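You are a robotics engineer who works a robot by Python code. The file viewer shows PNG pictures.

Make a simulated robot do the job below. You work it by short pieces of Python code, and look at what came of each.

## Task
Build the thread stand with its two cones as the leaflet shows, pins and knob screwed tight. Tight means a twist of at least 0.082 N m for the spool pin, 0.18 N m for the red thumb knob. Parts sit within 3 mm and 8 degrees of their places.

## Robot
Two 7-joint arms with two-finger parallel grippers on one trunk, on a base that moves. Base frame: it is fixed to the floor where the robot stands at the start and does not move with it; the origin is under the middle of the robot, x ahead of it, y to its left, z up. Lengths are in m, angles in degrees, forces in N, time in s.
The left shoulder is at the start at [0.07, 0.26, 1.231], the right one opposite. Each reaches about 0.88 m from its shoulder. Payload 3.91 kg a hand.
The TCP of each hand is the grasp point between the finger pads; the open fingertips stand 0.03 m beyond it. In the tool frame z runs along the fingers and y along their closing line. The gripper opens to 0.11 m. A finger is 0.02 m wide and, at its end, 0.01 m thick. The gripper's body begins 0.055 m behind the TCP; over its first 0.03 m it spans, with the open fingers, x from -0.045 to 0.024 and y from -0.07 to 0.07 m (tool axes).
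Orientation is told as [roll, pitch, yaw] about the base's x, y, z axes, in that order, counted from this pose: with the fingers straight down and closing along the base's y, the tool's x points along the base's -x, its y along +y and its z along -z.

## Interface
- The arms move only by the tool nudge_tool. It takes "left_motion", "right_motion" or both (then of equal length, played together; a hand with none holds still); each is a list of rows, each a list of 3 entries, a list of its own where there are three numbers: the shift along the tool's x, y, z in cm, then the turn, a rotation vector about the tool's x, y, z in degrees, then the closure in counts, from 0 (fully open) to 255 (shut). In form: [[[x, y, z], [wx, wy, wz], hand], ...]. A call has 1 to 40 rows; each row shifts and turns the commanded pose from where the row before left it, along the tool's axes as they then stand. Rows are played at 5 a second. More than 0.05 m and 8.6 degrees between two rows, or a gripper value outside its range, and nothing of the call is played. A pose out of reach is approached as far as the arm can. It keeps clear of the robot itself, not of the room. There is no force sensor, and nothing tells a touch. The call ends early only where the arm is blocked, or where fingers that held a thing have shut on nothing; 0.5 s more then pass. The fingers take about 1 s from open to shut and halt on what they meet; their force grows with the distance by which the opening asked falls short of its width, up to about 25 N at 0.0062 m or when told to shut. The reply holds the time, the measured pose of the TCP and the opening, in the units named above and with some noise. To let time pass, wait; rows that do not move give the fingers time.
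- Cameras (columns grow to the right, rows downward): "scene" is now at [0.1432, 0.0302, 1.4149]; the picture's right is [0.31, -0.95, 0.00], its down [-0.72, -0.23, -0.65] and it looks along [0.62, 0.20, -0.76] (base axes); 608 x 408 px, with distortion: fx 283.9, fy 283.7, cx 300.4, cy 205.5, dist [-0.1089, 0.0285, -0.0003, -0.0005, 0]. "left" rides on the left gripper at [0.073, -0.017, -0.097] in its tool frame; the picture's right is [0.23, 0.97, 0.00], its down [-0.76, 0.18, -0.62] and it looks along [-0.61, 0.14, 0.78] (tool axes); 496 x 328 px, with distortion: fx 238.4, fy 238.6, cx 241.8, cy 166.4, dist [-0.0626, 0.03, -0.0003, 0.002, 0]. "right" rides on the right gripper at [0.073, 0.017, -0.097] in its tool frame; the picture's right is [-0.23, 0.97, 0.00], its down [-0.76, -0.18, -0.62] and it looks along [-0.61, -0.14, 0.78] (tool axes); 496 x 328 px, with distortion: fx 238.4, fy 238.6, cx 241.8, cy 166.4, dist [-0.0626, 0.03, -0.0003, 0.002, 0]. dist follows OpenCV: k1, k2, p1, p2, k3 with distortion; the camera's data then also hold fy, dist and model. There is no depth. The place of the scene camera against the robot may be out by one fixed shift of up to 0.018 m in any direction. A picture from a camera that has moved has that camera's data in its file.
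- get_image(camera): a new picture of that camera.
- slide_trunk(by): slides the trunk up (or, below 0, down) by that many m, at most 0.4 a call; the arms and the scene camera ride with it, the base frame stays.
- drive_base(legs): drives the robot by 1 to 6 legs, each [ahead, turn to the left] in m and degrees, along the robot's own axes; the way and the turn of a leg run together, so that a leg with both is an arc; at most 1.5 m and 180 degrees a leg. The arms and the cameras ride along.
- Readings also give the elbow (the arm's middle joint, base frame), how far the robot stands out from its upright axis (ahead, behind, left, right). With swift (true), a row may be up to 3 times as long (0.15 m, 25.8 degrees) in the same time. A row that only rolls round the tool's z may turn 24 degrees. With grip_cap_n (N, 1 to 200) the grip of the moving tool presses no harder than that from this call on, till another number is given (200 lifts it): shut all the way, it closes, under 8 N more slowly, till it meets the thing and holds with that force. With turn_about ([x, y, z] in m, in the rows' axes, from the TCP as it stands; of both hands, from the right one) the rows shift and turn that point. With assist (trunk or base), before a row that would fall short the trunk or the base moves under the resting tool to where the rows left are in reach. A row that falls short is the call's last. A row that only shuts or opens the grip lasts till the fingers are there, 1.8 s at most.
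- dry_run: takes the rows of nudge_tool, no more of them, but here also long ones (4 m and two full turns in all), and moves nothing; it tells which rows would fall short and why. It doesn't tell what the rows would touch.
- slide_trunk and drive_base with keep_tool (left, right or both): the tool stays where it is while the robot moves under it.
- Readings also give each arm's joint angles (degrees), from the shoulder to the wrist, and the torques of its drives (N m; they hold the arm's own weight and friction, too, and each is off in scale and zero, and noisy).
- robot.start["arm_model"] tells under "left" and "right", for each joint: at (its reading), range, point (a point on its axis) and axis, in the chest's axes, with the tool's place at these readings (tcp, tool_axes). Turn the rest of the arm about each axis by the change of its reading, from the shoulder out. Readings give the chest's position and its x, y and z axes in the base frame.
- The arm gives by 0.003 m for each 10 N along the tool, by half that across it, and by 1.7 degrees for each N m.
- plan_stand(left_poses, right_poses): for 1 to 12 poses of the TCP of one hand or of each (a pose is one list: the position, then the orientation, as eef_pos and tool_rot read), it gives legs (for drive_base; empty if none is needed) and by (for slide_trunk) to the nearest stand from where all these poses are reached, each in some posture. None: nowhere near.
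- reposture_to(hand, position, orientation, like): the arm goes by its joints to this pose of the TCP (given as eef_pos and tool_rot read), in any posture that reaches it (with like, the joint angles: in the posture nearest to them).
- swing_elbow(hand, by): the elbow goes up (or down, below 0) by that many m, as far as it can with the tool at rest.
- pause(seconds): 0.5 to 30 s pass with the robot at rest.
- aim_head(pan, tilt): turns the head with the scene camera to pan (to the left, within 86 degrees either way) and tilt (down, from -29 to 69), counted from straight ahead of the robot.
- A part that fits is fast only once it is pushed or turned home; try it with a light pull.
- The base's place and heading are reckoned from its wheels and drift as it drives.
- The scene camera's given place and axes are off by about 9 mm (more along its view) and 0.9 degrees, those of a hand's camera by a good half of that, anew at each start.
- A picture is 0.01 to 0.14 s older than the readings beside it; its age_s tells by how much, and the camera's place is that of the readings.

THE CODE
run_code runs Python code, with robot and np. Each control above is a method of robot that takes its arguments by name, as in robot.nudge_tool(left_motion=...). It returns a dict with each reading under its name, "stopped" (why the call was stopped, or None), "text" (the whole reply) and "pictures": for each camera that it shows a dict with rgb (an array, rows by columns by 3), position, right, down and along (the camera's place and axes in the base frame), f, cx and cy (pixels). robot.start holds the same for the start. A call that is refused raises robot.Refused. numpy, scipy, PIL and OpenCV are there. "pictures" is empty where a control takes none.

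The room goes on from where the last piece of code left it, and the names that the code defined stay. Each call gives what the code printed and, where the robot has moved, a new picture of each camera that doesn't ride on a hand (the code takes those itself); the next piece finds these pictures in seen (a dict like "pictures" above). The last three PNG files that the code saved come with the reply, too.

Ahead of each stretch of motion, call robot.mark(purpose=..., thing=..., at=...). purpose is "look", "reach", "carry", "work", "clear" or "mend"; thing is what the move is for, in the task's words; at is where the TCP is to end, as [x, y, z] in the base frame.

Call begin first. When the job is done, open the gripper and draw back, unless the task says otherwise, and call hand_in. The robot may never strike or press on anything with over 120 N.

Request:
begin()

```text
The code runs in /workdir/runs/start0.
t: 0.0
left_eef_pos: [0.5269, 0.3517, 1.0455]
left_tool_rot: [0.1, 0.1, 0.1]
left_gripper_width: 0.1101
left_joint angles: [111.5, 44.4, -109.3, 99.6, -83.6, 14.4, 143.5]
left_joint torques: [17.69, -2.8, 5.95, -1.78, -0.25, 0.25, 0.15]
left_elbow: [0.3421, 0.5053, 1.329]
right_eef_pos: [0.3782, -0.0805, 1.1138]
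right_tool_rot: [0.0, 0.1, 0.0]
right_gripper_width: 0.1099
right_joint angles: [113.8, 13.9, -85.5, 126.9, -83.6, 24.5, -154.7]
right_joint torques: [17.38, 0.79, 5.72, -3.1, 0.19, 0.34, 0.16]
right_elbow: [0.4098, -0.3217, 1.3833]
trunk travel left (down, up): [-0.741, 0.199]
robot x, y, heading: [0.0001, 0.0013, 0.0]
stands out: [0.58, 0.284, 0.582, 0.389]
chest position: [0.0007, -0.0003, 1.2309]
chest axes: [[1.0, 0.0, -0.0002], [0.0, 1.0, -0.0001], [0.0002, 0.0001, 1.0]]
head pan, tilt: [17.9, 49.4]
at 0 s; pictures: scene
```

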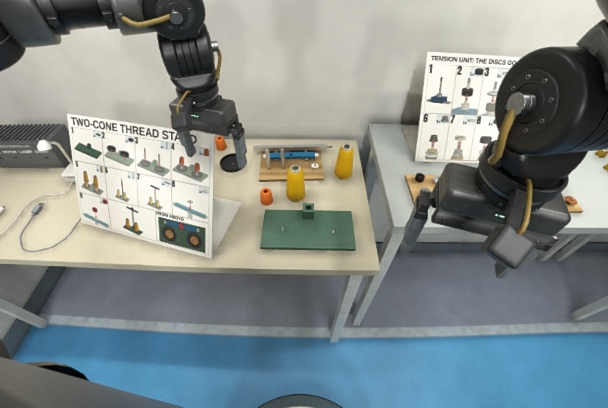

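```python
from PIL import Image
import cv2
print(robot.start.keys())
print(robot.start['arm_model'])
def save(p,name,scale=2,crop=None):
    im=Image.fromarray(p['rgb'])
    if crop: im=im.crop(crop)
    im=im.resize((int(im.width*scale),int(im.height*scale)),Image.LANCZOS)
    im.save(name)
P={}
for c in ['scene','left','right']:
    r=robot.get_image(camera=c)
    p=r['pictures'][c]; P[c]=p
    print(c,{k:v for k,v in p.items() if k!='rgb'})
    save(p,c+'.png',2.5)
```

```text
dict_keys(['stopped', 'text', 't', 'left_eef_pos', 'left_tool_rot', 'left_gripper_width', 'left_joint angles', 'left_joint torques', 'left_elbow', 'right_eef_pos', 'right_tool_rot', 'right_gripper_width', 'right_joint angles', 'right_joint torques', 'right_elbow', 'trunk travel left (down, up)', 'robot x, y, heading', 'stands out', 'chest position', 'chest axes', 'head pan, tilt', 'pictures', 'arm_model'])
{'left': {'at': [111.54, 44.39, -109.25, 99.64, -83.65, 14.37, 143.5], 'range': [[-66.0, 170.0], [-23.0, 147.0], [-147.0, 147.0], [2.0, 144.0], [-84.0, 84.0], [-115.0, 115.0], [-172.0, 172.0]], 'point': [[0.0698, 0.1876, 0.0001], [0.0698, 0.26, 0.0001], [0.1452, 0.3394, 0.0299], [0.3441, 0.5037, 0.0975], [0.5106, 0.3401, 0.0803], [0.5261, 0.3515, 0.0052], [0.5261, 0.3516, -0.0498]], 'axis': [[0.0, -1.0, -0.0001], [-0.3674, -0.0001, 0.9301], [-0.6647, -0.6995, -0.2626], [0.1323, 0.2358, -0.9628], [-0.7784, -0.5766, -0.2482], [-0.5952, 0.8035, 0.0001], [0.0, -0.0001, 1.0]], 'slides': [False, False, False, False, False, False, False], 'tcp': [0.5261, 0.3516, -0.1848], 'tool_axes': [[-1.0, -0.0004, 0.0], [-0.0004, 1.0, 0.0001], [0.0, 0.0001, -1.0]]}, 'right': {'at': [113.8, 13.9, -85.48, 126.87, -83.65, 24.49, -154.73], 'range': [[-66.0, 170.0], [-23.0, 147.0], [-147.0, 147.0], [2.0, 144.0], [-84.0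, 84.0], [-115.0, 115.0], [-172.0, 172.0]], 'point': [[0.0698, -0.1879, 0.0001], [0.0698, -0.2603, 0.0001], [0.1706, -0.2876, 0.0445], [0.4116, -0.3212, 0.1536], [0.3483, -0.0961, 0.1432], [0.3773, -0.0823, 0.0727], [0.3773, -0.0822, 0.0177]], 'axis': [[0.0, -1.0, -0.0001], [0.4037, 0.0001, -0.9149], [0.8881, -0.2403, 0.3918], [-0.4197, -0.0766, 0.9044], [0.8228, 0.3884, 0.4148], [-0.4272, 0.9042, 0.0007], [0.0, 0.0007, -1.0]], 'slides': [False, False, False, False, False, False, False], 'tcp': [0.3773, -0.0821, -0.1173], 'tool_axes': [[-1.0, -0.0004, 0.0], [-0.0004, 1.0, 0.0007], [0.0, 0.0007, -1.0]]}}
scene {'position': array([0.1432, 0.0302, 1.4149]), 'right': array([ 3.076e-01, -9.515e-01,  1.000e-04]), 'down': array([-0.7222, -0.2335, -0.6511]), 'along': array([ 0.6195,  0.2002, -0.759 ]), 'f': 283.9, 'cx': 300.4, 'cy': 205.5, 'fy': 283.7, 'dist': array([-0.1089,  0.0285, -0.0003, -0.0005,  0.    ]), 'model': 'radial', 'age_s': 0.039}
left {'position': array([0.4544, 0.3347, 1.1419]), 'right': array([-0.2276,  0.9737, -0.0014]), 'down': array([0.7617, 0.179 , 0.6228]), 'along': array([ 0.6066,  0.1407, -0.7824]), 'f': 238.4, 'cx': 241.8, 'cy': 166.4, 'fy': 238.6, 'dist': array([-0.0626,  0.03  , -0.0003,  0.002 ,  0.    ]), 'model': 'radial', 'age_s': 0.053}
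right {'position': array([ 0.3059, -0.065 ,  1.2105]), 'right': array([ 0.226 ,  0.9741, -0.    ]), 'down': array([ 0.7633, -0.177 ,  0.6213]), 'along': array([ 0.6052, -0.1404, -0.7836]), 'f': 238.4, 'cx': 241.8, 'cy': 166.4, 'fy': 238.6, 'dist': array([-0.0626,  0.03  , -0.0003,  0.002 ,  0.    ]), 'model': 'radial', 'age_s': 0.035}
at 0 s; pictures: scene.png, left.png, right.png
```

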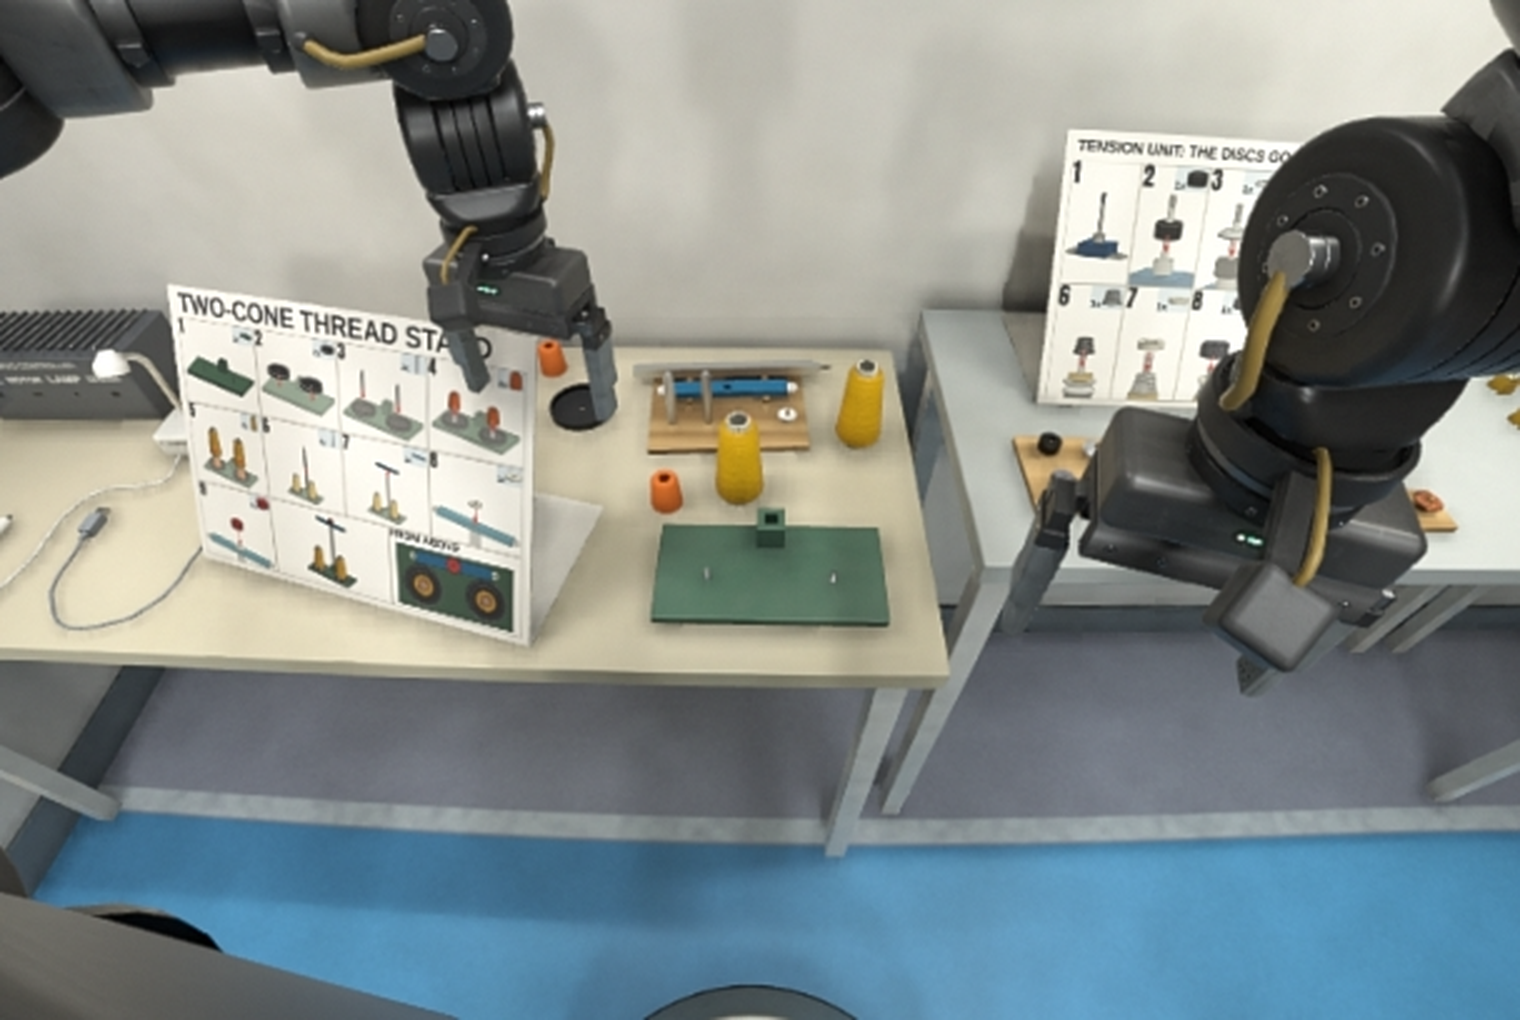

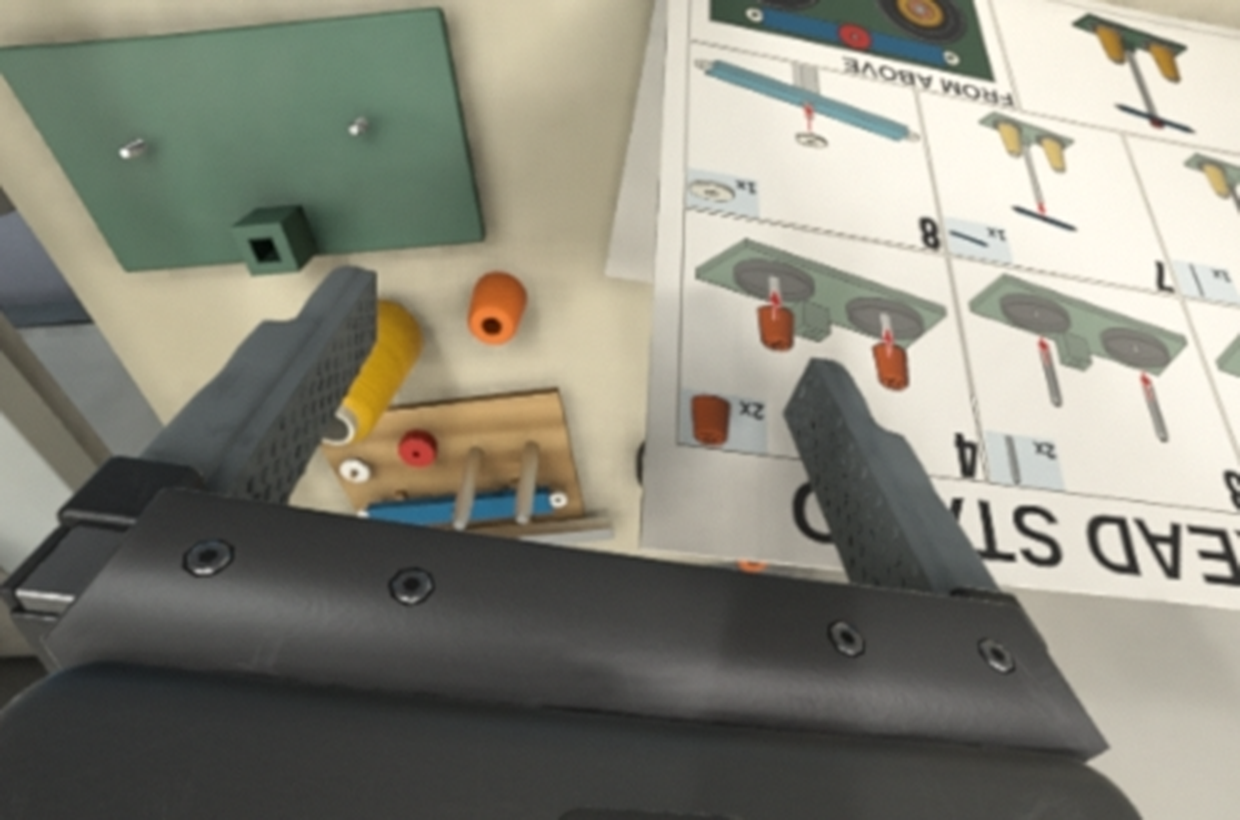

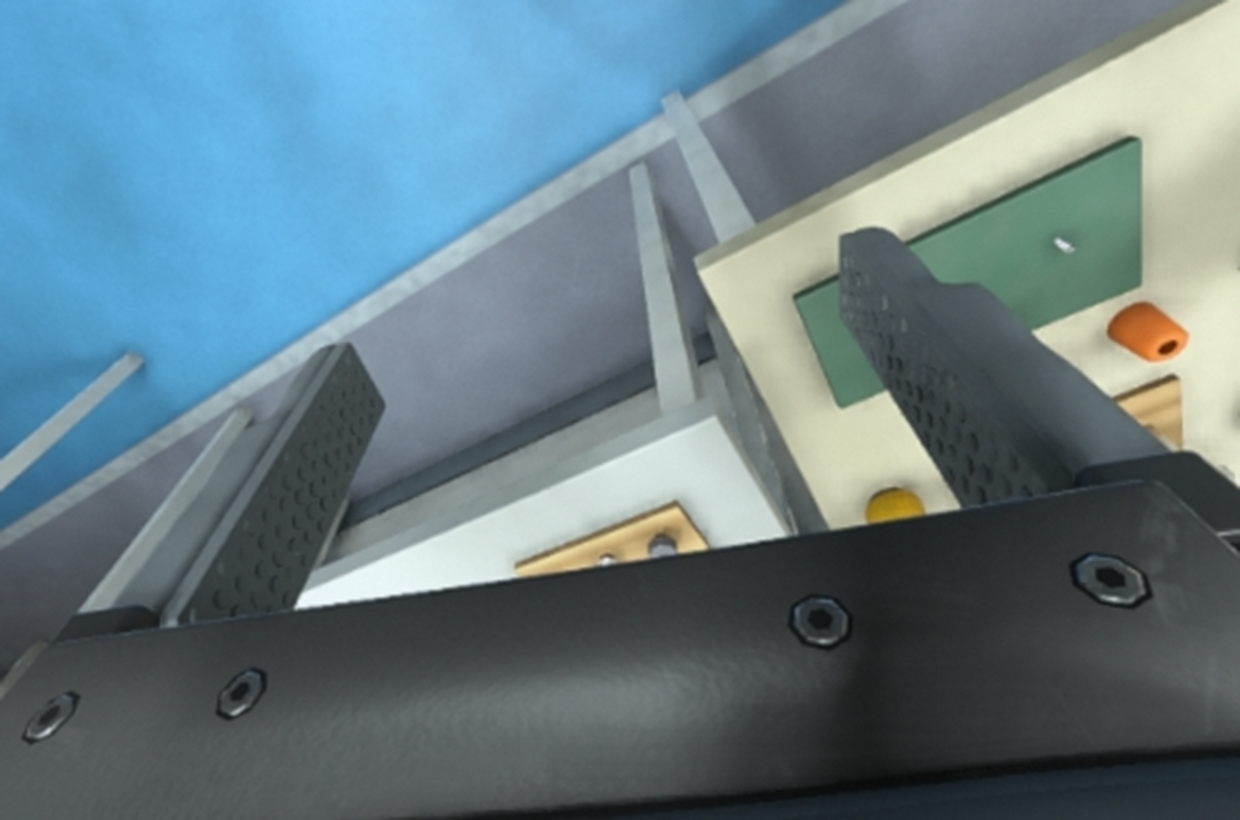

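```python
def grab(c,n=6):
    ims=[]
    for i in range(n):
        r=robot.get_image(camera=c); p=r['pictures'][c]; ims.append(p['rgb'].astype(float))
    p=dict(p); p['rgb']=np.clip(np.mean(ims,0)+.5,0,255).astype(np.uint8); p['r']={k:v for k,v in r.items() if k!='pictures'}
    return p
S0=grab('scene'); L0=grab('left'); R0=grab('right')
print(S0['r'])
save(S0,'a.png',8,(60,105,225,265))
save(S0,'b.png',8,(205,125,385,275))
im=Image.fromarray(L0['rgb']).rotate(180); im.resize((im.width*3,im.height*3),Image.LANCZOS).save('c.png')
```

```text
{'stopped': None, 'text': 'taken', 'taken': ''}
at 0 s; pictures: a.png, b.png, c.png
```

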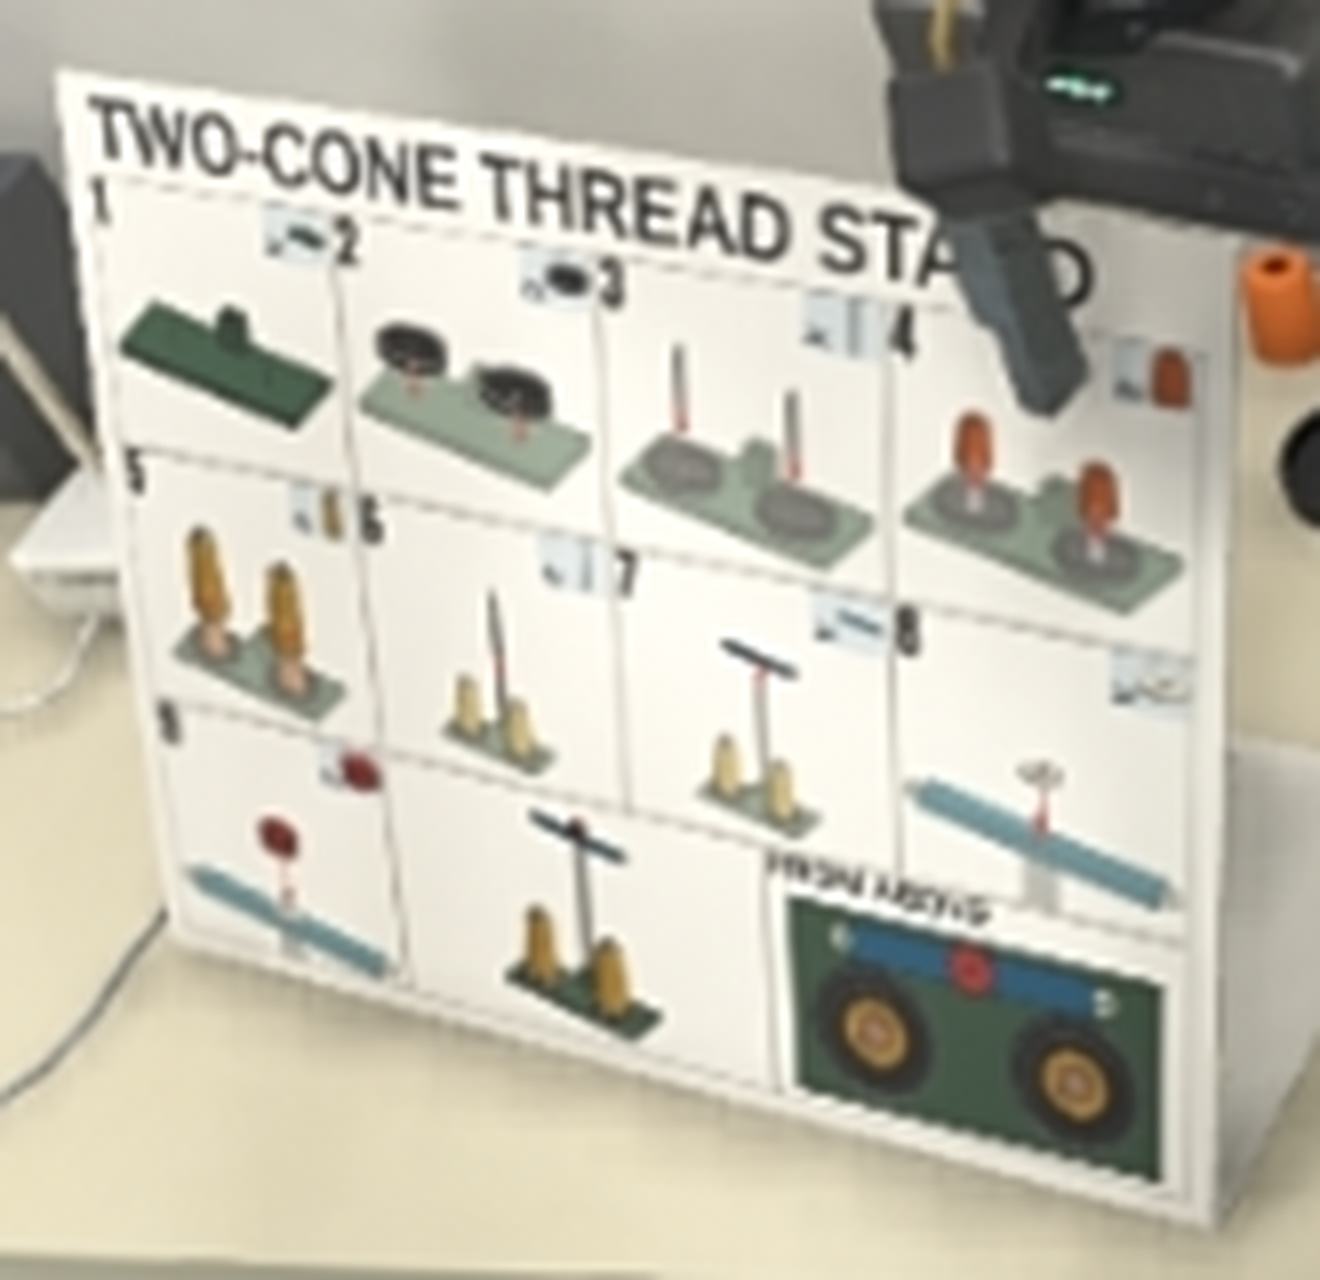

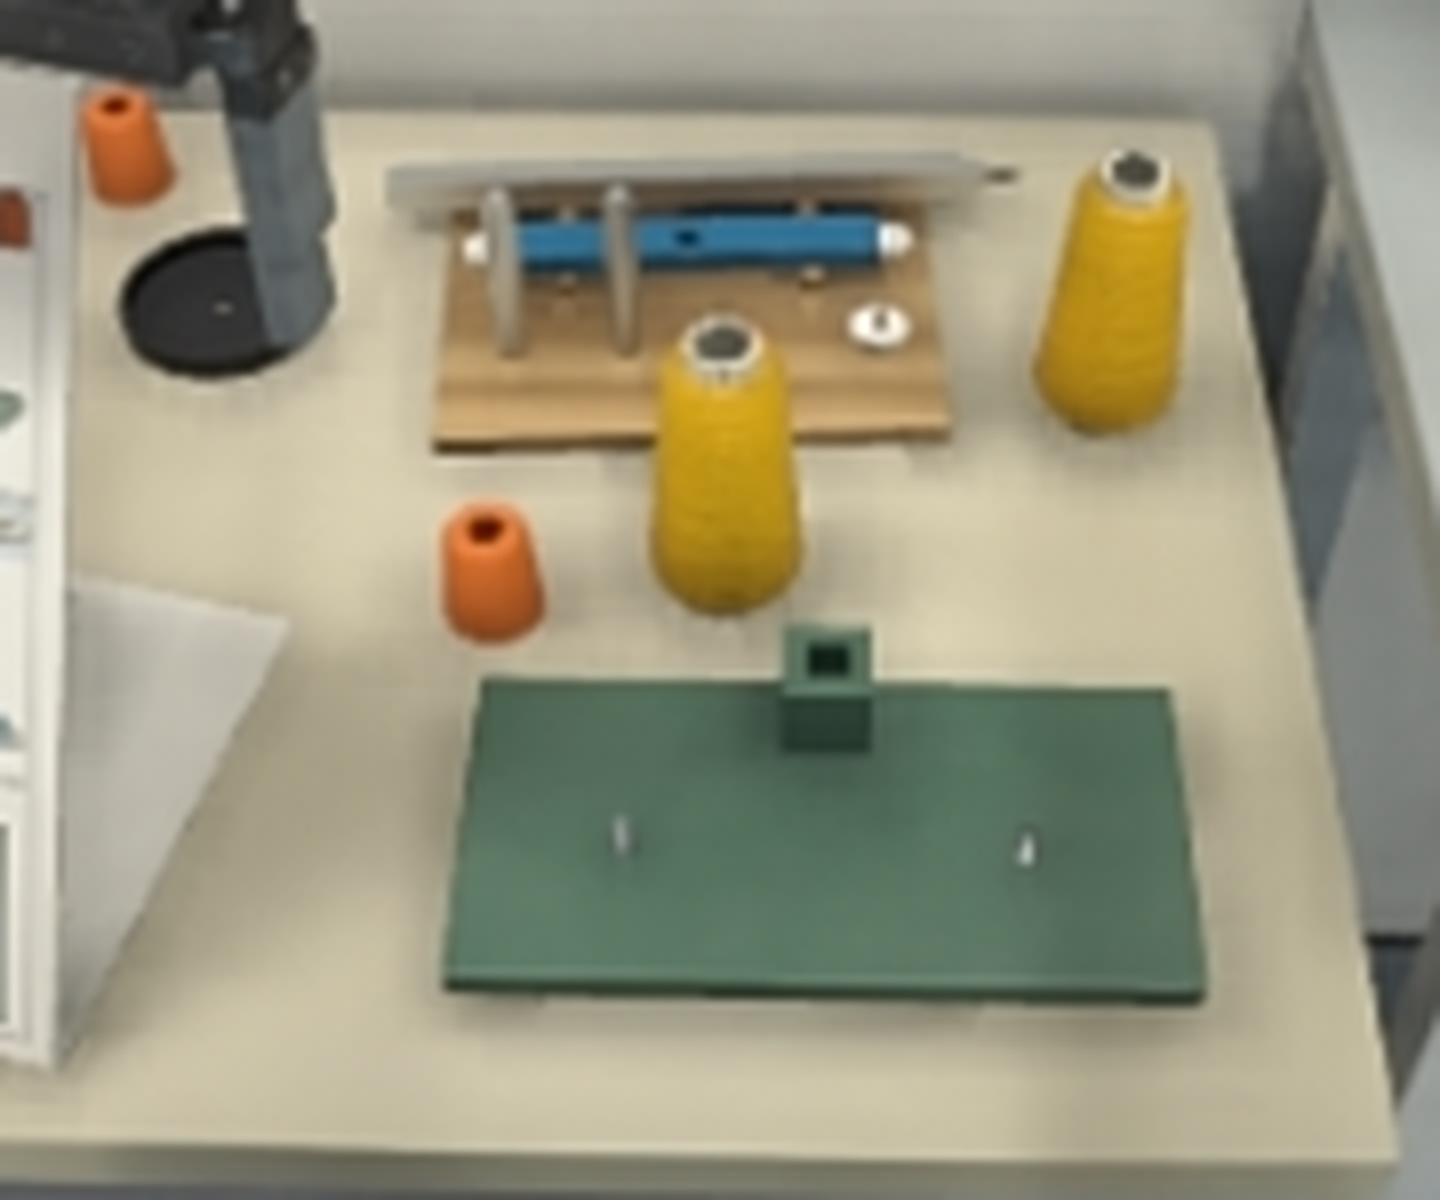

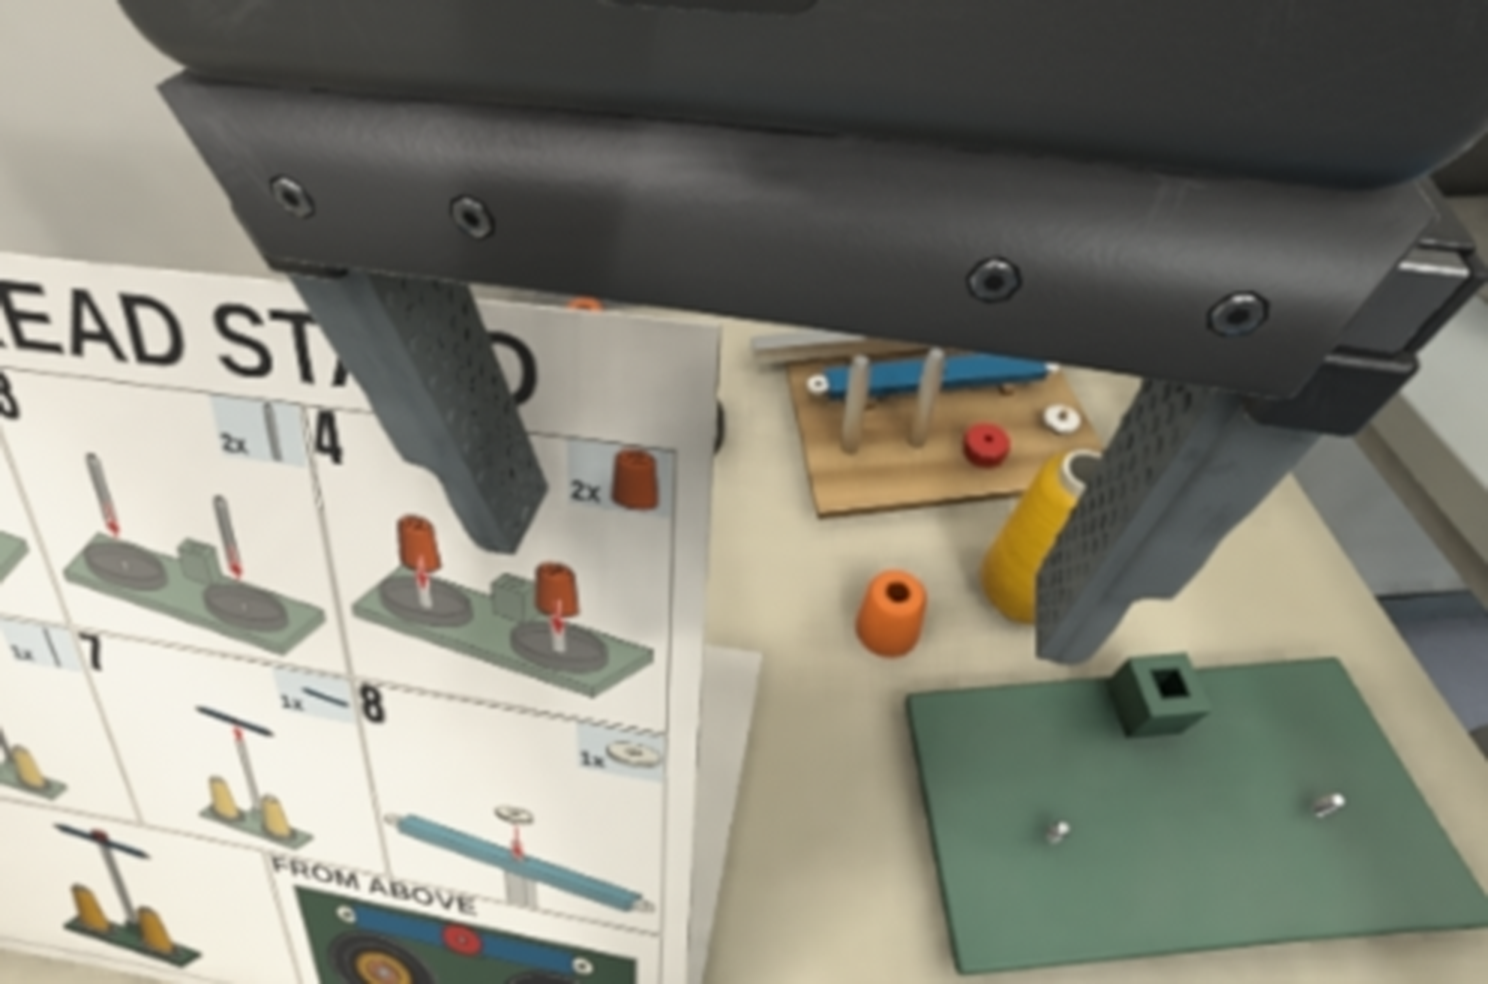

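```python
from scipy.spatial.transform import Rotation as Rot
from scipy.optimize import least_squares
from PIL import ImageDraw
np.set_printoptions(precision=4,suppress=True,linewidth=160)
def Kof(p): return np.array([[p['f'],0,p['cx']],[0,p['fy'],p['cy']],[0,0,1.]])
def Rof(p):
    M=np.array([p['right'],p['down'],p['along']],float).T
    U,_,Vt=np.linalg.svd(M); return U@Vt
def ray(p,uv):
    x=cv2.undistortPointsIter(np.array([[uv]],float),Kof(p),np.array(p['dist'],float),None,None,(3,50,1e-9))[0,0]
    d=Rof(p)@np.array([x[0],x[1],1]); return np.array(p['position'],float),d/np.linalg.norm(d)
def proj(p,X):
    X=np.atleast_2d(np.array(X,float)); Y=(X-p['position'])@Rof(p)
    x=Y[:,0]/Y[:,2]; y=Y[:,1]/Y[:,2]; k1,k2,p1,p2,k3=p['dist']; r2=x*x+y*y
    f=1+k1*r2+k2*r2*r2
    xd=x*f+2*p1*x*y+p2*(r2+2*x*x); yd=y*f+p1*(r2+2*y*y)+2*p2*x*y
    return np.stack([p['f']*xd+p['cx'],p['fy']*yd+p['cy']],1)
def onz(p,uv,z):
    o,d=ray(p,uv); return o+d*(z-o[2])/d[2]
def tri(obs):
    A=np.zeros((3,3));b=np.zeros(3)
    for p,uv in obs:
        o,d=ray(p,uv); M=np.eye(3)-np.outer(d,d); A+=M; b+=M@o
    X=np.linalg.solve(A,b)
    return X,[ (proj(p,X)[0]-uv).round(1).tolist() for p,uv in obs]
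def zoom(p,name,box,scale=8,pts=None,lines=None,step=10):
    x0,y0,x1,y1=[int(v) for v in box]
    im=Image.fromarray(p['rgb']).crop((x0,y0,x1,y1)).resize((int((x1-x0)*scale),int((y1-y0)*scale)),Image.BICUBIC)
    d=ImageDraw.Draw(im)
    T=lambda u,v:((u-x0+.5)*scale,(v-y0+.5)*scale)
    for u in range((x0//step+1)*step,x1,step):
        a=T(u,y0)[0]; d.line([a,0,a,8],fill=(255,0,255)); d.text((a+2,8),str(u),fill=(255,0,255))
    for v in range((y0//step+1)*step,y1,step):
        a=T(x0,v)[1]; d.line([0,a,8,a],fill=(255,0,255)); d.text((10,a-4),str(v),fill=(255,0,255))
    if pts is not None:
        for u,v in proj(p,pts):
            a,b=T(u,v); d.line([a-4,b,a+4,b],fill=(255,0,0)); d.line([a,b-4,a,b+4],fill=(255,0,0))
    if lines is not None:
        for l in lines:
            q=[T(u,v) for u,v in proj(p,l)]; d.line(q,fill=(0,255,255))
    im.save(name)
def Z(box,scale):
    return lambda a,b: np.array([box[0]+a/scale-.5,box[1]+b/scale-.5])
zs=Z((205,125),8)
zl=lambda a,b: np.array([496-a/3-.5,328-b/3-.5])
zr=Z((0,0),2.5)
print('FL',tri([(S0,zs(484,680)),(L0,zl(908,695)),(R0,zr(1141,287))]))
print('FR',tri([(S0,zs(1168,690)),(L0,zl(1338,658)),(R0,zr(841,407))]))
print('NL',tri([(S0,zs(444,975)),(L0,zl(959,972)),(R0,zr(1139,139))]))
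print('NR',tri([(S0,zs(1207,985)),(R0,zr(796,298))]))
print('sock',tri([(S0,zs(828,660)),(L0,zl(1170,683))]))
print('or1',tri([(S0,zs(485,528)),(L0,zl(897,592)),(R0,zr(1168,347))]))
print('washer',tri([(S0,zs(879,326)),(L0,zl(1062,418))]))
print('pin1top',tri([(S0,zs(497,192)),(L0,zl(860,358))]))
print('pin2top',tri([(S0,zs(618,190)),(L0,zl(935,352))]))
print('studL',tri([(S0,zs(620,820)),(L0,zl(1062,828)),(R0,zr(1070,248))]))
print('studR',tri([(S0,zs(1030,835)),(L0,zl(1337,799))]))
```

```text
FL (array([0.6031, 0.2918, 0.7937]), [[-2.3, -0.1], [-0.7, -3.2], [-3.1, 3.6]])
FR (array([0.6788, 0.0617, 0.786 ]), [[-3.3, 0.1], [-1.1, -2.9], [-3.1, 3.4]])
NL (array([0.488 , 0.2579, 0.7881]), [[-2.2, -0.2], [-0.0, -6.0], [-4.7, 5.5]])
NR (array([0.5111, 0.0164, 0.8594]), [[0.1, 1.1], [0.7, 1.3]])
sock (array([0.6361, 0.1679, 0.8107]), [[-0.2, 0.4], [-0.4, 0.7]])
or1 (array([0.6452, 0.3063, 0.8225]), [[-2.3, 0.7], [-1.0, -2.3], [-2.4, 3.8]])
washer (array([0.8396, 0.2066, 0.7836]), [[-0.1, 0.4], [-0.2, 0.7]])
pin1top (array([0.787 , 0.3504, 0.8563]), [[-0.2, 1.0], [-0.3, 1.8]])
pin2top (array([0.8055, 0.3066, 0.8541]), [[-0.2, 0.9], [-0.3, 1.6]])
studL (array([0.5509, 0.2203, 0.8056]), [[-2.5, 0.3], [-0.8, -4.4], [-3.4, 4.8]])
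studR (array([0.6028, 0.0844, 0.7884]), [[0.1, -0.2], [0.2, -0.3]])
at 0 s; pictures: none, as the robot has not moved
```

```python
za=Z((60,105),8); z25=Z((0,0),2.5)
th=np.radians(18); U=np.array([np.cos(th),np.sin(th),0]); V=np.array([-np.sin(th),np.cos(th),0])
uv=lambda X: np.array([X@U,X@V,X[2]]).round(3)
X,e=tri([(S0,za(1243,225)),(L0,zl(721,326))]); print('leaf TR',X,uv(X),e)
zt=0.772
for n,px in dict(leafBR=za(1215,1228),leafBL=za(172,948),leafback=zs(290,622),tabNR=zs(1397,1160),tabFR=zs(1212,122),tabN=z25(0,650),dish=zs(222,306),or2=zs(132,180),or1=zs(493,605),c1=zs(726,555),c2=zs(1108,385),brdNL=zs(433,452),brdNR=zs(950,440)).items():
    X=onz(S0,px,zt); print(n,X,uv(X))
X=onz(S0,za(55,70),1.0); print('leafTL',X,uv(X))
for n,px in dict(leg1=z25(835,855),leg2=z25(891,812),basefront=z25(750,985),wall=z25(500,832),legL=z25(110,815)).items():
    X=onz(S0,px,0 if n!='basefront' else 0.25); print(n,X,uv(X))
for n,px in dict(m0=zs(390,185),m1=zs(985,172),m2=zs(1018,175),b0=zs(478,248),b1=zs(895,238)).items():
    X=onz(S0,px,0.80); print(n,X,uv(X))
AM=robot.start['arm_model']
def fk(h,q,allp=False):
    m=AM[h]; R=np.eye(3); t=np.zeros(3); pts=[]
    for i in range(7):
        a=np.array(m['axis'][i]); a=a/np.linalg.norm(a); p=np.array(m['point'][i])
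        pts.append(R@p+t)
        Ri=Rot.from_rotvec(a*np.radians(q[i]-m['at'][i])).as_matrix()
        t=t+R@(p-Ri@p); R=R@Ri
    T=R@np.array(m['tcp'])+t; A=R@np.array(m['tool_axes']).T
    return (T,A,pts) if allp else (T,A)
for h in ['left','right']:
    T,A,pts=fk(h,[0]*7,True); print(h,T,A,np.array(pts))
```

```text
leaf TR [0.5789 0.3714 1.046 ] [0.665 0.174 1.046] [[-0.6, 3.3], [-1.9, 11.1]]
leafBR [0.4249 0.365  0.772 ] [0.517 0.216 0.772]
leafBL [0.3991 0.8053 0.772 ] [0.628 0.643 0.772]
leafback [0.6247 0.3756 0.772 ] [0.71  0.164 0.772]
tabNR [ 0.5261 -0.0555  0.772 ] [ 0.483 -0.215  0.772]
tabFR [1.0435 0.1008 0.772 ] [ 1.024 -0.227  0.772]
tabN [0.2197 0.9379 0.772 ] [0.499 0.824 0.772]
dish [0.7809 0.484  0.772 ] [0.892 0.219 0.772]
or2 [0.8481 0.5651 0.772 ] [0.981 0.275 0.772]
or1 [0.6564 0.3054 0.772 ] [0.719 0.088 0.772]
c1 [0.7082 0.2295 0.772 ] [ 0.744 -0.001  0.772]
c2 [0.8488 0.1092 0.772 ] [ 0.841 -0.158  0.772]
brdNL [0.7258 0.3604 0.772 ] [0.802 0.118 0.772]
brdNR [0.7966 0.1634 0.772 ] [ 0.808 -0.091  0.772]
leafTL [0.6119 0.9136 1.    ] [0.864 0.68  1.   ]
leg1 [ 0.5373 -0.0077  0.    ] [ 0.509 -0.173  0.   ]
leg2 [ 0.6494 -0.0932  0.    ] [ 0.589 -0.289  0.   ]
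basefront [0.2553 0.0695 0.25  ] [ 0.264 -0.013  0.25 ]
wall [0.3726 0.6201 0.    ] [0.546 0.475 0.   ]
legL [0.1147 1.4112 0.    ] [0.545 1.307 0.   ]
m0 [0.8478 0.4308 0.8   ] [0.939 0.148 0.8  ]
m1 [0.936  0.1861 0.8   ] [ 0.948 -0.112  0.8  ]
m2 [0.9385 0.1719 0.8   ] [ 0.946 -0.127  0.8  ]
b0 [0.8196 0.3772 0.8   ] [0.896 0.106 0.8  ]
b1 [0.8799 0.2113 0.8   ] [ 0.902 -0.071  0.8  ]
left [ 0.07    0.2601 -0.8778] [[-1.      0.0003  0.0002]
 [ 0.0003  1.      0.0001]
 [-0.0002  0.0001 -1.    ]] [[ 0.0698  0.1876  0.0001]
 [ 0.0698  0.26    0.0001]
 [ 0.0698  0.26   -0.1134]
 [ 0.101   0.2601 -0.3782]
 [ 0.07    0.2601 -0.6102]
 [ 0.07    0.2602 -0.6878]
 [ 0.07    0.2601 -0.7428]]
right [ 0.0699 -0.2604 -0.8777] [[-1.     -0.0002  0.0002]
 [-0.0002  1.      0.0001]
 [-0.0002  0.0001 -1.    ]] [[ 0.0698 -0.1879  0.0001]
 [ 0.0698 -0.2603  0.0001]
 [ 0.0698 -0.2603 -0.1134]
 [ 0.1008 -0.2604 -0.3782]
 [ 0.0699 -0.2603 -0.6102]
 [ 0.0699 -0.2603 -0.6877]
 [ 0.0699 -0.2604 -0.7427]]
at 0 s; pictures: none, as the robot has not moved
```

```python
pl=[]
for n,a,b in [('o4',za(1170,378),zl(635,480)),('o4l',za(972,445),zl(418,543)),('o4r',za(1097,492),zl(557,590)),('knob',za(972,968),zl(461,939)),('w8',za(1040,771),zl(514,814)),('k10',za(578,829),zl(100,836)),('fa',za(1166,985),zl(637,960))]:
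    X,e=tri([(S0,a),(L0,b)]); print(n,uv(X),e); pl.append(X)
pl+= [onz(S0,za(1215,1228),.772),onz(S0,za(172,948),.772)]
pl=np.array(pl); c=pl.mean(0); n=np.linalg.svd(pl-c)[2][2]; print(n,(pl-c)@n)
def onpl(p,px):
    o,d=ray(p,px); return o+d*((c-o)@n)/(d@n)
print('TR',uv(onpl(L0,zl(721,326))),'TL',uv(onpl(S0,za(55,70))))
W=lambda u,v,z: U*u+V*v+np.array([0,0,z])
lp=[list(W(.892,.219,.805))+[0,0,18],list(W(.98,.275,.82))+[0,-15,18],list(W(.6,-.106,.82))+[0,0,18],list(W(.6,.04,.82))+[0,0,18]]
rp=[list(W(.857,.09,.86))+[0,0,18],list(W(.9,.02,.82))+[0,0,18],list(W(.6,-.106,.86))+[0,0,18],list(W(.657,-.037,1.09))+[0,0,18]]
r=robot.plan_stand(left_poses=[[float(x) for x in p] for p in lp],right_poses=[[float(x) for x in p] for p in rp]); print(r)
```

```text
o4 [0.636 0.195 1.023] [[-1.0, 0.9], [-3.0, 3.4]]
o4l [0.634 0.252 1.004] [[1.0, 0.0], [3.2, -0.3]]
o4r [0.625 0.219 0.993] [[-0.1, 0.0], [-0.3, 0.1]]
knob [0.573 0.287 0.839] [[1.2, -0.0], [2.9, -1.0]]
w8 [0.597 0.251 0.906] [[0.9, -0.1], [2.3, -0.8]]
k10 [0.618 0.432 0.849] [[2.1, 1.0], [6.5, 0.6]]
fa [0.56  0.22  0.847] [[0.6, -0.2], [1.4, -0.8]]
[ 0.908   0.0573 -0.4151] [ 0.0017 -0.0053 -0.001   0.0012  0.0029  0.0044  0.0022 -0.004  -0.0022]
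TR [0.644 0.176 1.054] TL [0.751 0.57  1.066]
{'stopped': None, 'text': 'legs: None\nby: None', 'legs': None, 'by': None, 'pictures': {}}
at 0 s; pictures: scene
```

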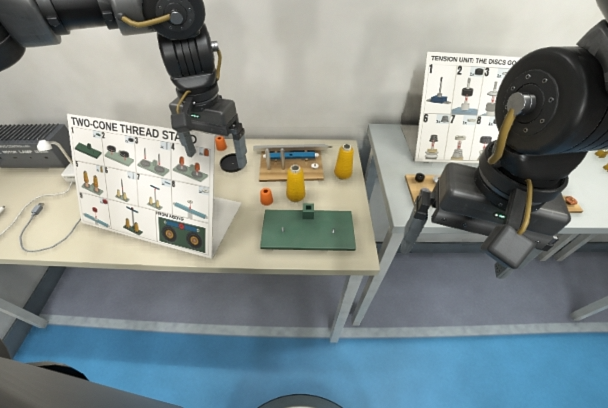

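```python
F=lambda ps:[[float(x) for x in p] for p in ps]
for nm,kw in [('dish',dict(left_poses=F(lp[:1]))),('or2',dict(left_poses=F(lp[1:2]))),('L',dict(left_poses=F(lp))),('Lst',dict(left_poses=F(lp[2:]))),('R',dict(right_poses=F(rp))),('R0',dict(right_poses=F(rp[:1]))),('R1',dict(right_poses=F(rp[1:2]))),('R23',dict(right_poses=F(rp[2:]))),('Lall',dict(left_poses=F(rp+lp)))]:
    r=robot.plan_stand(**kw); print(nm,r['text'].replace('\n',' '))
```

```text
dish legs: [[0.0, 33.7], [0.2704, 0.0], [0.0, -33.7]] by: 0.0
or2 legs: [[0.0, 33.7], [0.2704, 0.0], [0.0, -33.7]] by: -0.1
L legs: [[0.0, 18.4], [0.2372, 0.0], [0.0, -18.4]] by: -0.3
Lst legs: [[0.075, 0.0]] by: 0.0
R legs: [[0.0, 60.3], [0.6047, 0.0], [0.0, -60.3]] by: 0.0
R0 legs: [[0.0, 45.0], [0.4243, 0.0], [0.0, -45.0]] by: 0.0
R1 legs: [[0.0, 38.7], [0.4802, 0.0], [0.0, -38.7]] by: 0.0
R23 legs: [[0.0, 26.6], [0.1677, 0.0], [0.0, -26.6]] by: 0.0
Lall legs: [[0.0, 36.9], [0.375, 0.0], [0.0, -51.9]] by: 0.1
at 0 s; pictures: scene
```

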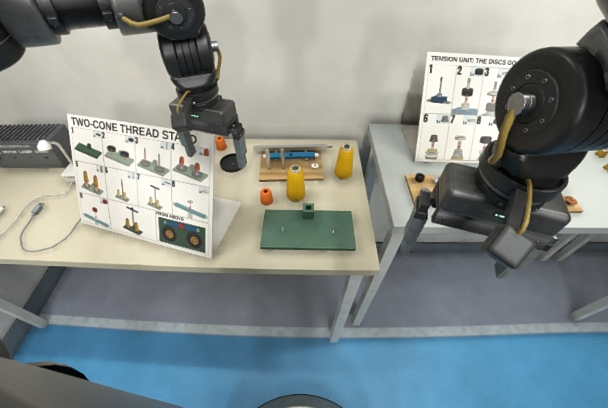

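```python
print(robot.dry_run(right_motion=[[[-10,0,20],[0,0,0],0]]))
R0m=np.diag([-1.,1,-1])
def Rrpy(rpy): return Rot.from_euler('xyz',rpy,degrees=True).as_matrix()@R0m
def rpyR(R): return Rot.from_matrix(R@R0m).as_euler('xyz',degrees=True)
def Rz(a): return Rot.from_euler('z',a,degrees=True).as_matrix()
def ik(h,T,A,q0,w=1e-4,free7=False,margin=0):
    lo,hi=np.array(AM[h]['range']).T; lo=lo+margin; hi=hi-margin
    if free7: lo[6]=-720; hi[6]=720
    q0=np.clip(np.array(q0,float),lo+1e-3,hi-1e-3)
    def f(q):
        t,a=fk(h,q)
        return np.r_[(t-T)*10,Rot.from_matrix(a@A.T).as_rotvec()*2,w*(q-q0)]
    s=least_squares(f,q0,bounds=(lo,hi),max_nfev=60,x_scale=50.)
    return s.x,np.linalg.norm(s.fun[:6])
def test(h,base,phi,zc,poses,q0=[40,50,-60,90,-70,0,0]):
    C=np.array([base[0],base[1],zc]); Rc=Rz(phi)
    for n,(p,rpy) in poses.items():
        q,e=ik(h,Rc.T@(np.array(p)-C),Rc.T@Rrpy(rpy),q0,free7=True,margin=3)
        el=Rc@fk(h,q,True)[2][3]+C
        print('  ',n,q.round(0),round(e,3),el.round(2))
poses=dict(studL=([.6,.04,.82],[0,0,0]),studR=([.6,-.106,.82],[0,0,0]),studRhi=([.6,-.106,1.0],[0,0,0]),studLhi=([.6,.04,1.0],[0,0,0]),dish=([.892,.219,.805],[0,0,0]),or2=([.98,.275,.82],[0,-25,30]),c2=([.841,-.158,.87],[0,0,0]),top=([.657,-.037,1.12],[0,0,0]),mast=([.945,-.07,.82],[0,0,90]))
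for phi,d,zc in [(30,.2,1.3),(25,.2,1.25)]:
    b=(d*np.cos(np.radians(phi)),d*np.sin(np.radians(phi))); print(phi,d,zc,b,'sh',np.array([*b,0])+Rz(phi)@[.07,-.26,0])
    test('right',b,phi,zc,poses)
```

```text
{'stopped': None, 'text': 'every row is in reach', 'every row is in reach': '', 'pictures': {}}
30 0.2 1.3 (np.float64(0.17320508075688776), np.float64(0.09999999999999999)) sh [ 0.3638 -0.0902  0.    ]
   studL [ 53.  43. -88. 119. -81. -35. 192.] 0.0 [ 0.69 -0.18  1.12]
   studR [ 25.  66. -63. 124. -73. -37. 166.] 0.0 [ 0.61 -0.34  1.15]
   studRhi [ 121.   69. -144.  141.  -65.   -6.  184.] 0.304 [ 0.66 -0.32  1.36]
   studLhi [ 116.   29. -144.  141.  -46.  -12.  215.] 0.055 [ 0.72 -0.08  1.43]
   dish [ 55.   3.  -6.  19. -22. -73.  52.] 0.0 [0.66 0.06 1.11]
   or2 [ 59.  -1.  -1.  10.  -0. -43.   1.] 0.139 [0.66 0.08 1.13]
   c2 [ 46.  63. -54.  77. -81. -17. 126.] 0.0 [ 0.66 -0.3   1.18]
   top [ 143.   52. -144.  141.  -62.   13.  198.] 0.022 [ 0.65 -0.25  1.48]
   mast [  70.   32. -106.   22.  -63.   17.   26.] 0.0 [ 0.72 -0.09  1.18]
25 0.2 1.25 (np.float64(0.18126155740733), np.float64(0.0845236523481399)) sh [ 0.3546 -0.1215  0.    ]
   studL [  69.   34. -100.  123.  -81.  -26.  203.] 0.0 [ 0.71 -0.16  1.13]
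   studR [ 53.  60. -84. 132. -81. -31. 183.] 0.0 [ 0.64 -0.33  1.12]
   studRhi [ 128.   54. -144.  141.  -59.    5.  191.] 0.347 [ 0.66 -0.31  1.38]
   studLhi [ 118.   27. -127.  141.  -56.   -1.  220.] 0.001 [ 0.7  -0.12  1.4 ]
   dish [ 60.  -4.  -6.  19. -18. -78.  49.] 0.0 [0.65 0.05 1.09]
   or2 [ 63.  -7.  -5.  10.  -0. -47.   4.] 0.156 [0.65 0.07 1.11]
   c2 [ 69.  59. -80.  82. -81.  -9. 136.] 0.0 [ 0.67 -0.31  1.18]
   top [ 127.   50. -107.  137.  -81.   24.  200.] 0.0 [ 0.67 -0.28  1.4 ]
   mast [ 69.  26. -46.  10. -74. -36.  -4.] 0.0 [ 0.72 -0.11  1.14]
at 0 s; pictures: scene
```

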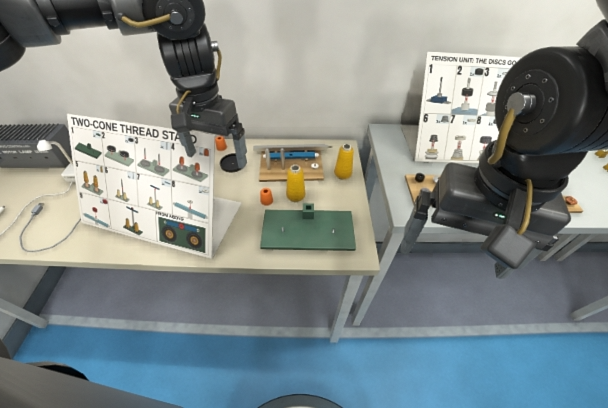

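```python
robot.mark(purpose='reach',thing='black dish',at=[0.527,0.352,1.195])
st=robot.slide_trunk(by=0.15); print(st['text'])
S1=grab('scene'); L1=grab('left'); R1=grab('right')
im=Image.fromarray(L1['rgb']).rotate(180); im.resize((im.width*3,im.height*3),Image.LANCZOS).save('c.png')
save(S1,'a.png',2.5)
print({k:v for k,v in L1.items() if k!='rgb'})
```

```text
t: 2.4
left_eef_pos: [0.5272, 0.3524, 1.195]
left_tool_rot: [0.1, 0.2, 0.1]
left_gripper_width: 0.1101
left_joint angles: [111.5, 44.4, -109.2, 99.7, -83.6, 14.3, 143.6]
left_joint torques: [18.78, -2.78, 6.91, -1.11, -0.34, 0.24, -0.01]
left_elbow: [0.3454, 0.5052, 1.4787]
right_eef_pos: [0.3777, -0.082, 1.2622]
right_tool_rot: [0.0, 0.2, 0.0]
right_gripper_width: 0.1099
right_joint angles: [113.8, 13.9, -85.5, 126.9, -83.7, 24.5, -154.7]
right_joint torques: [17.67, 1.21, 5.94, -3.64, 0.14, 0.35, 0.16]
right_elbow: [0.4132, -0.3209, 1.5324]
trunk travel left (down, up): [-0.891, 0.049]
robot x, y, heading: [0.0001, 0.0013, 0.0]
stands out: [0.581, 0.284, 0.583, 0.389]
chest position: [0.0012, 0.0011, 1.3809]
chest axes: [[1.0, 0.0, -0.0006], [0.0, 1.0, -0.0003], [0.0006, 0.0003, 1.0]]
head pan, tilt: [17.9, 49.4]
{'position': array([0.4544, 0.3346, 1.2924]), 'right': array([-0.2278,  0.9737,  0.001 ]), 'down': array([0.7617, 0.1776, 0.6232]), 'along': array([ 0.6066,  0.1427, -0.7821]), 'f': 238.4, 'cx': 241.8, 'cy': 166.4, 'fy': 238.6, 'dist': array([-0.0626,  0.03  , -0.0003,  0.002 ,  0.    ]), 'model': 'radial', 'age_s': 0.04, 'r': {'stopped': None, 'text': 'taken', 'taken': ''}}
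at 2 s; pictures: scene, c.png, a.png
```

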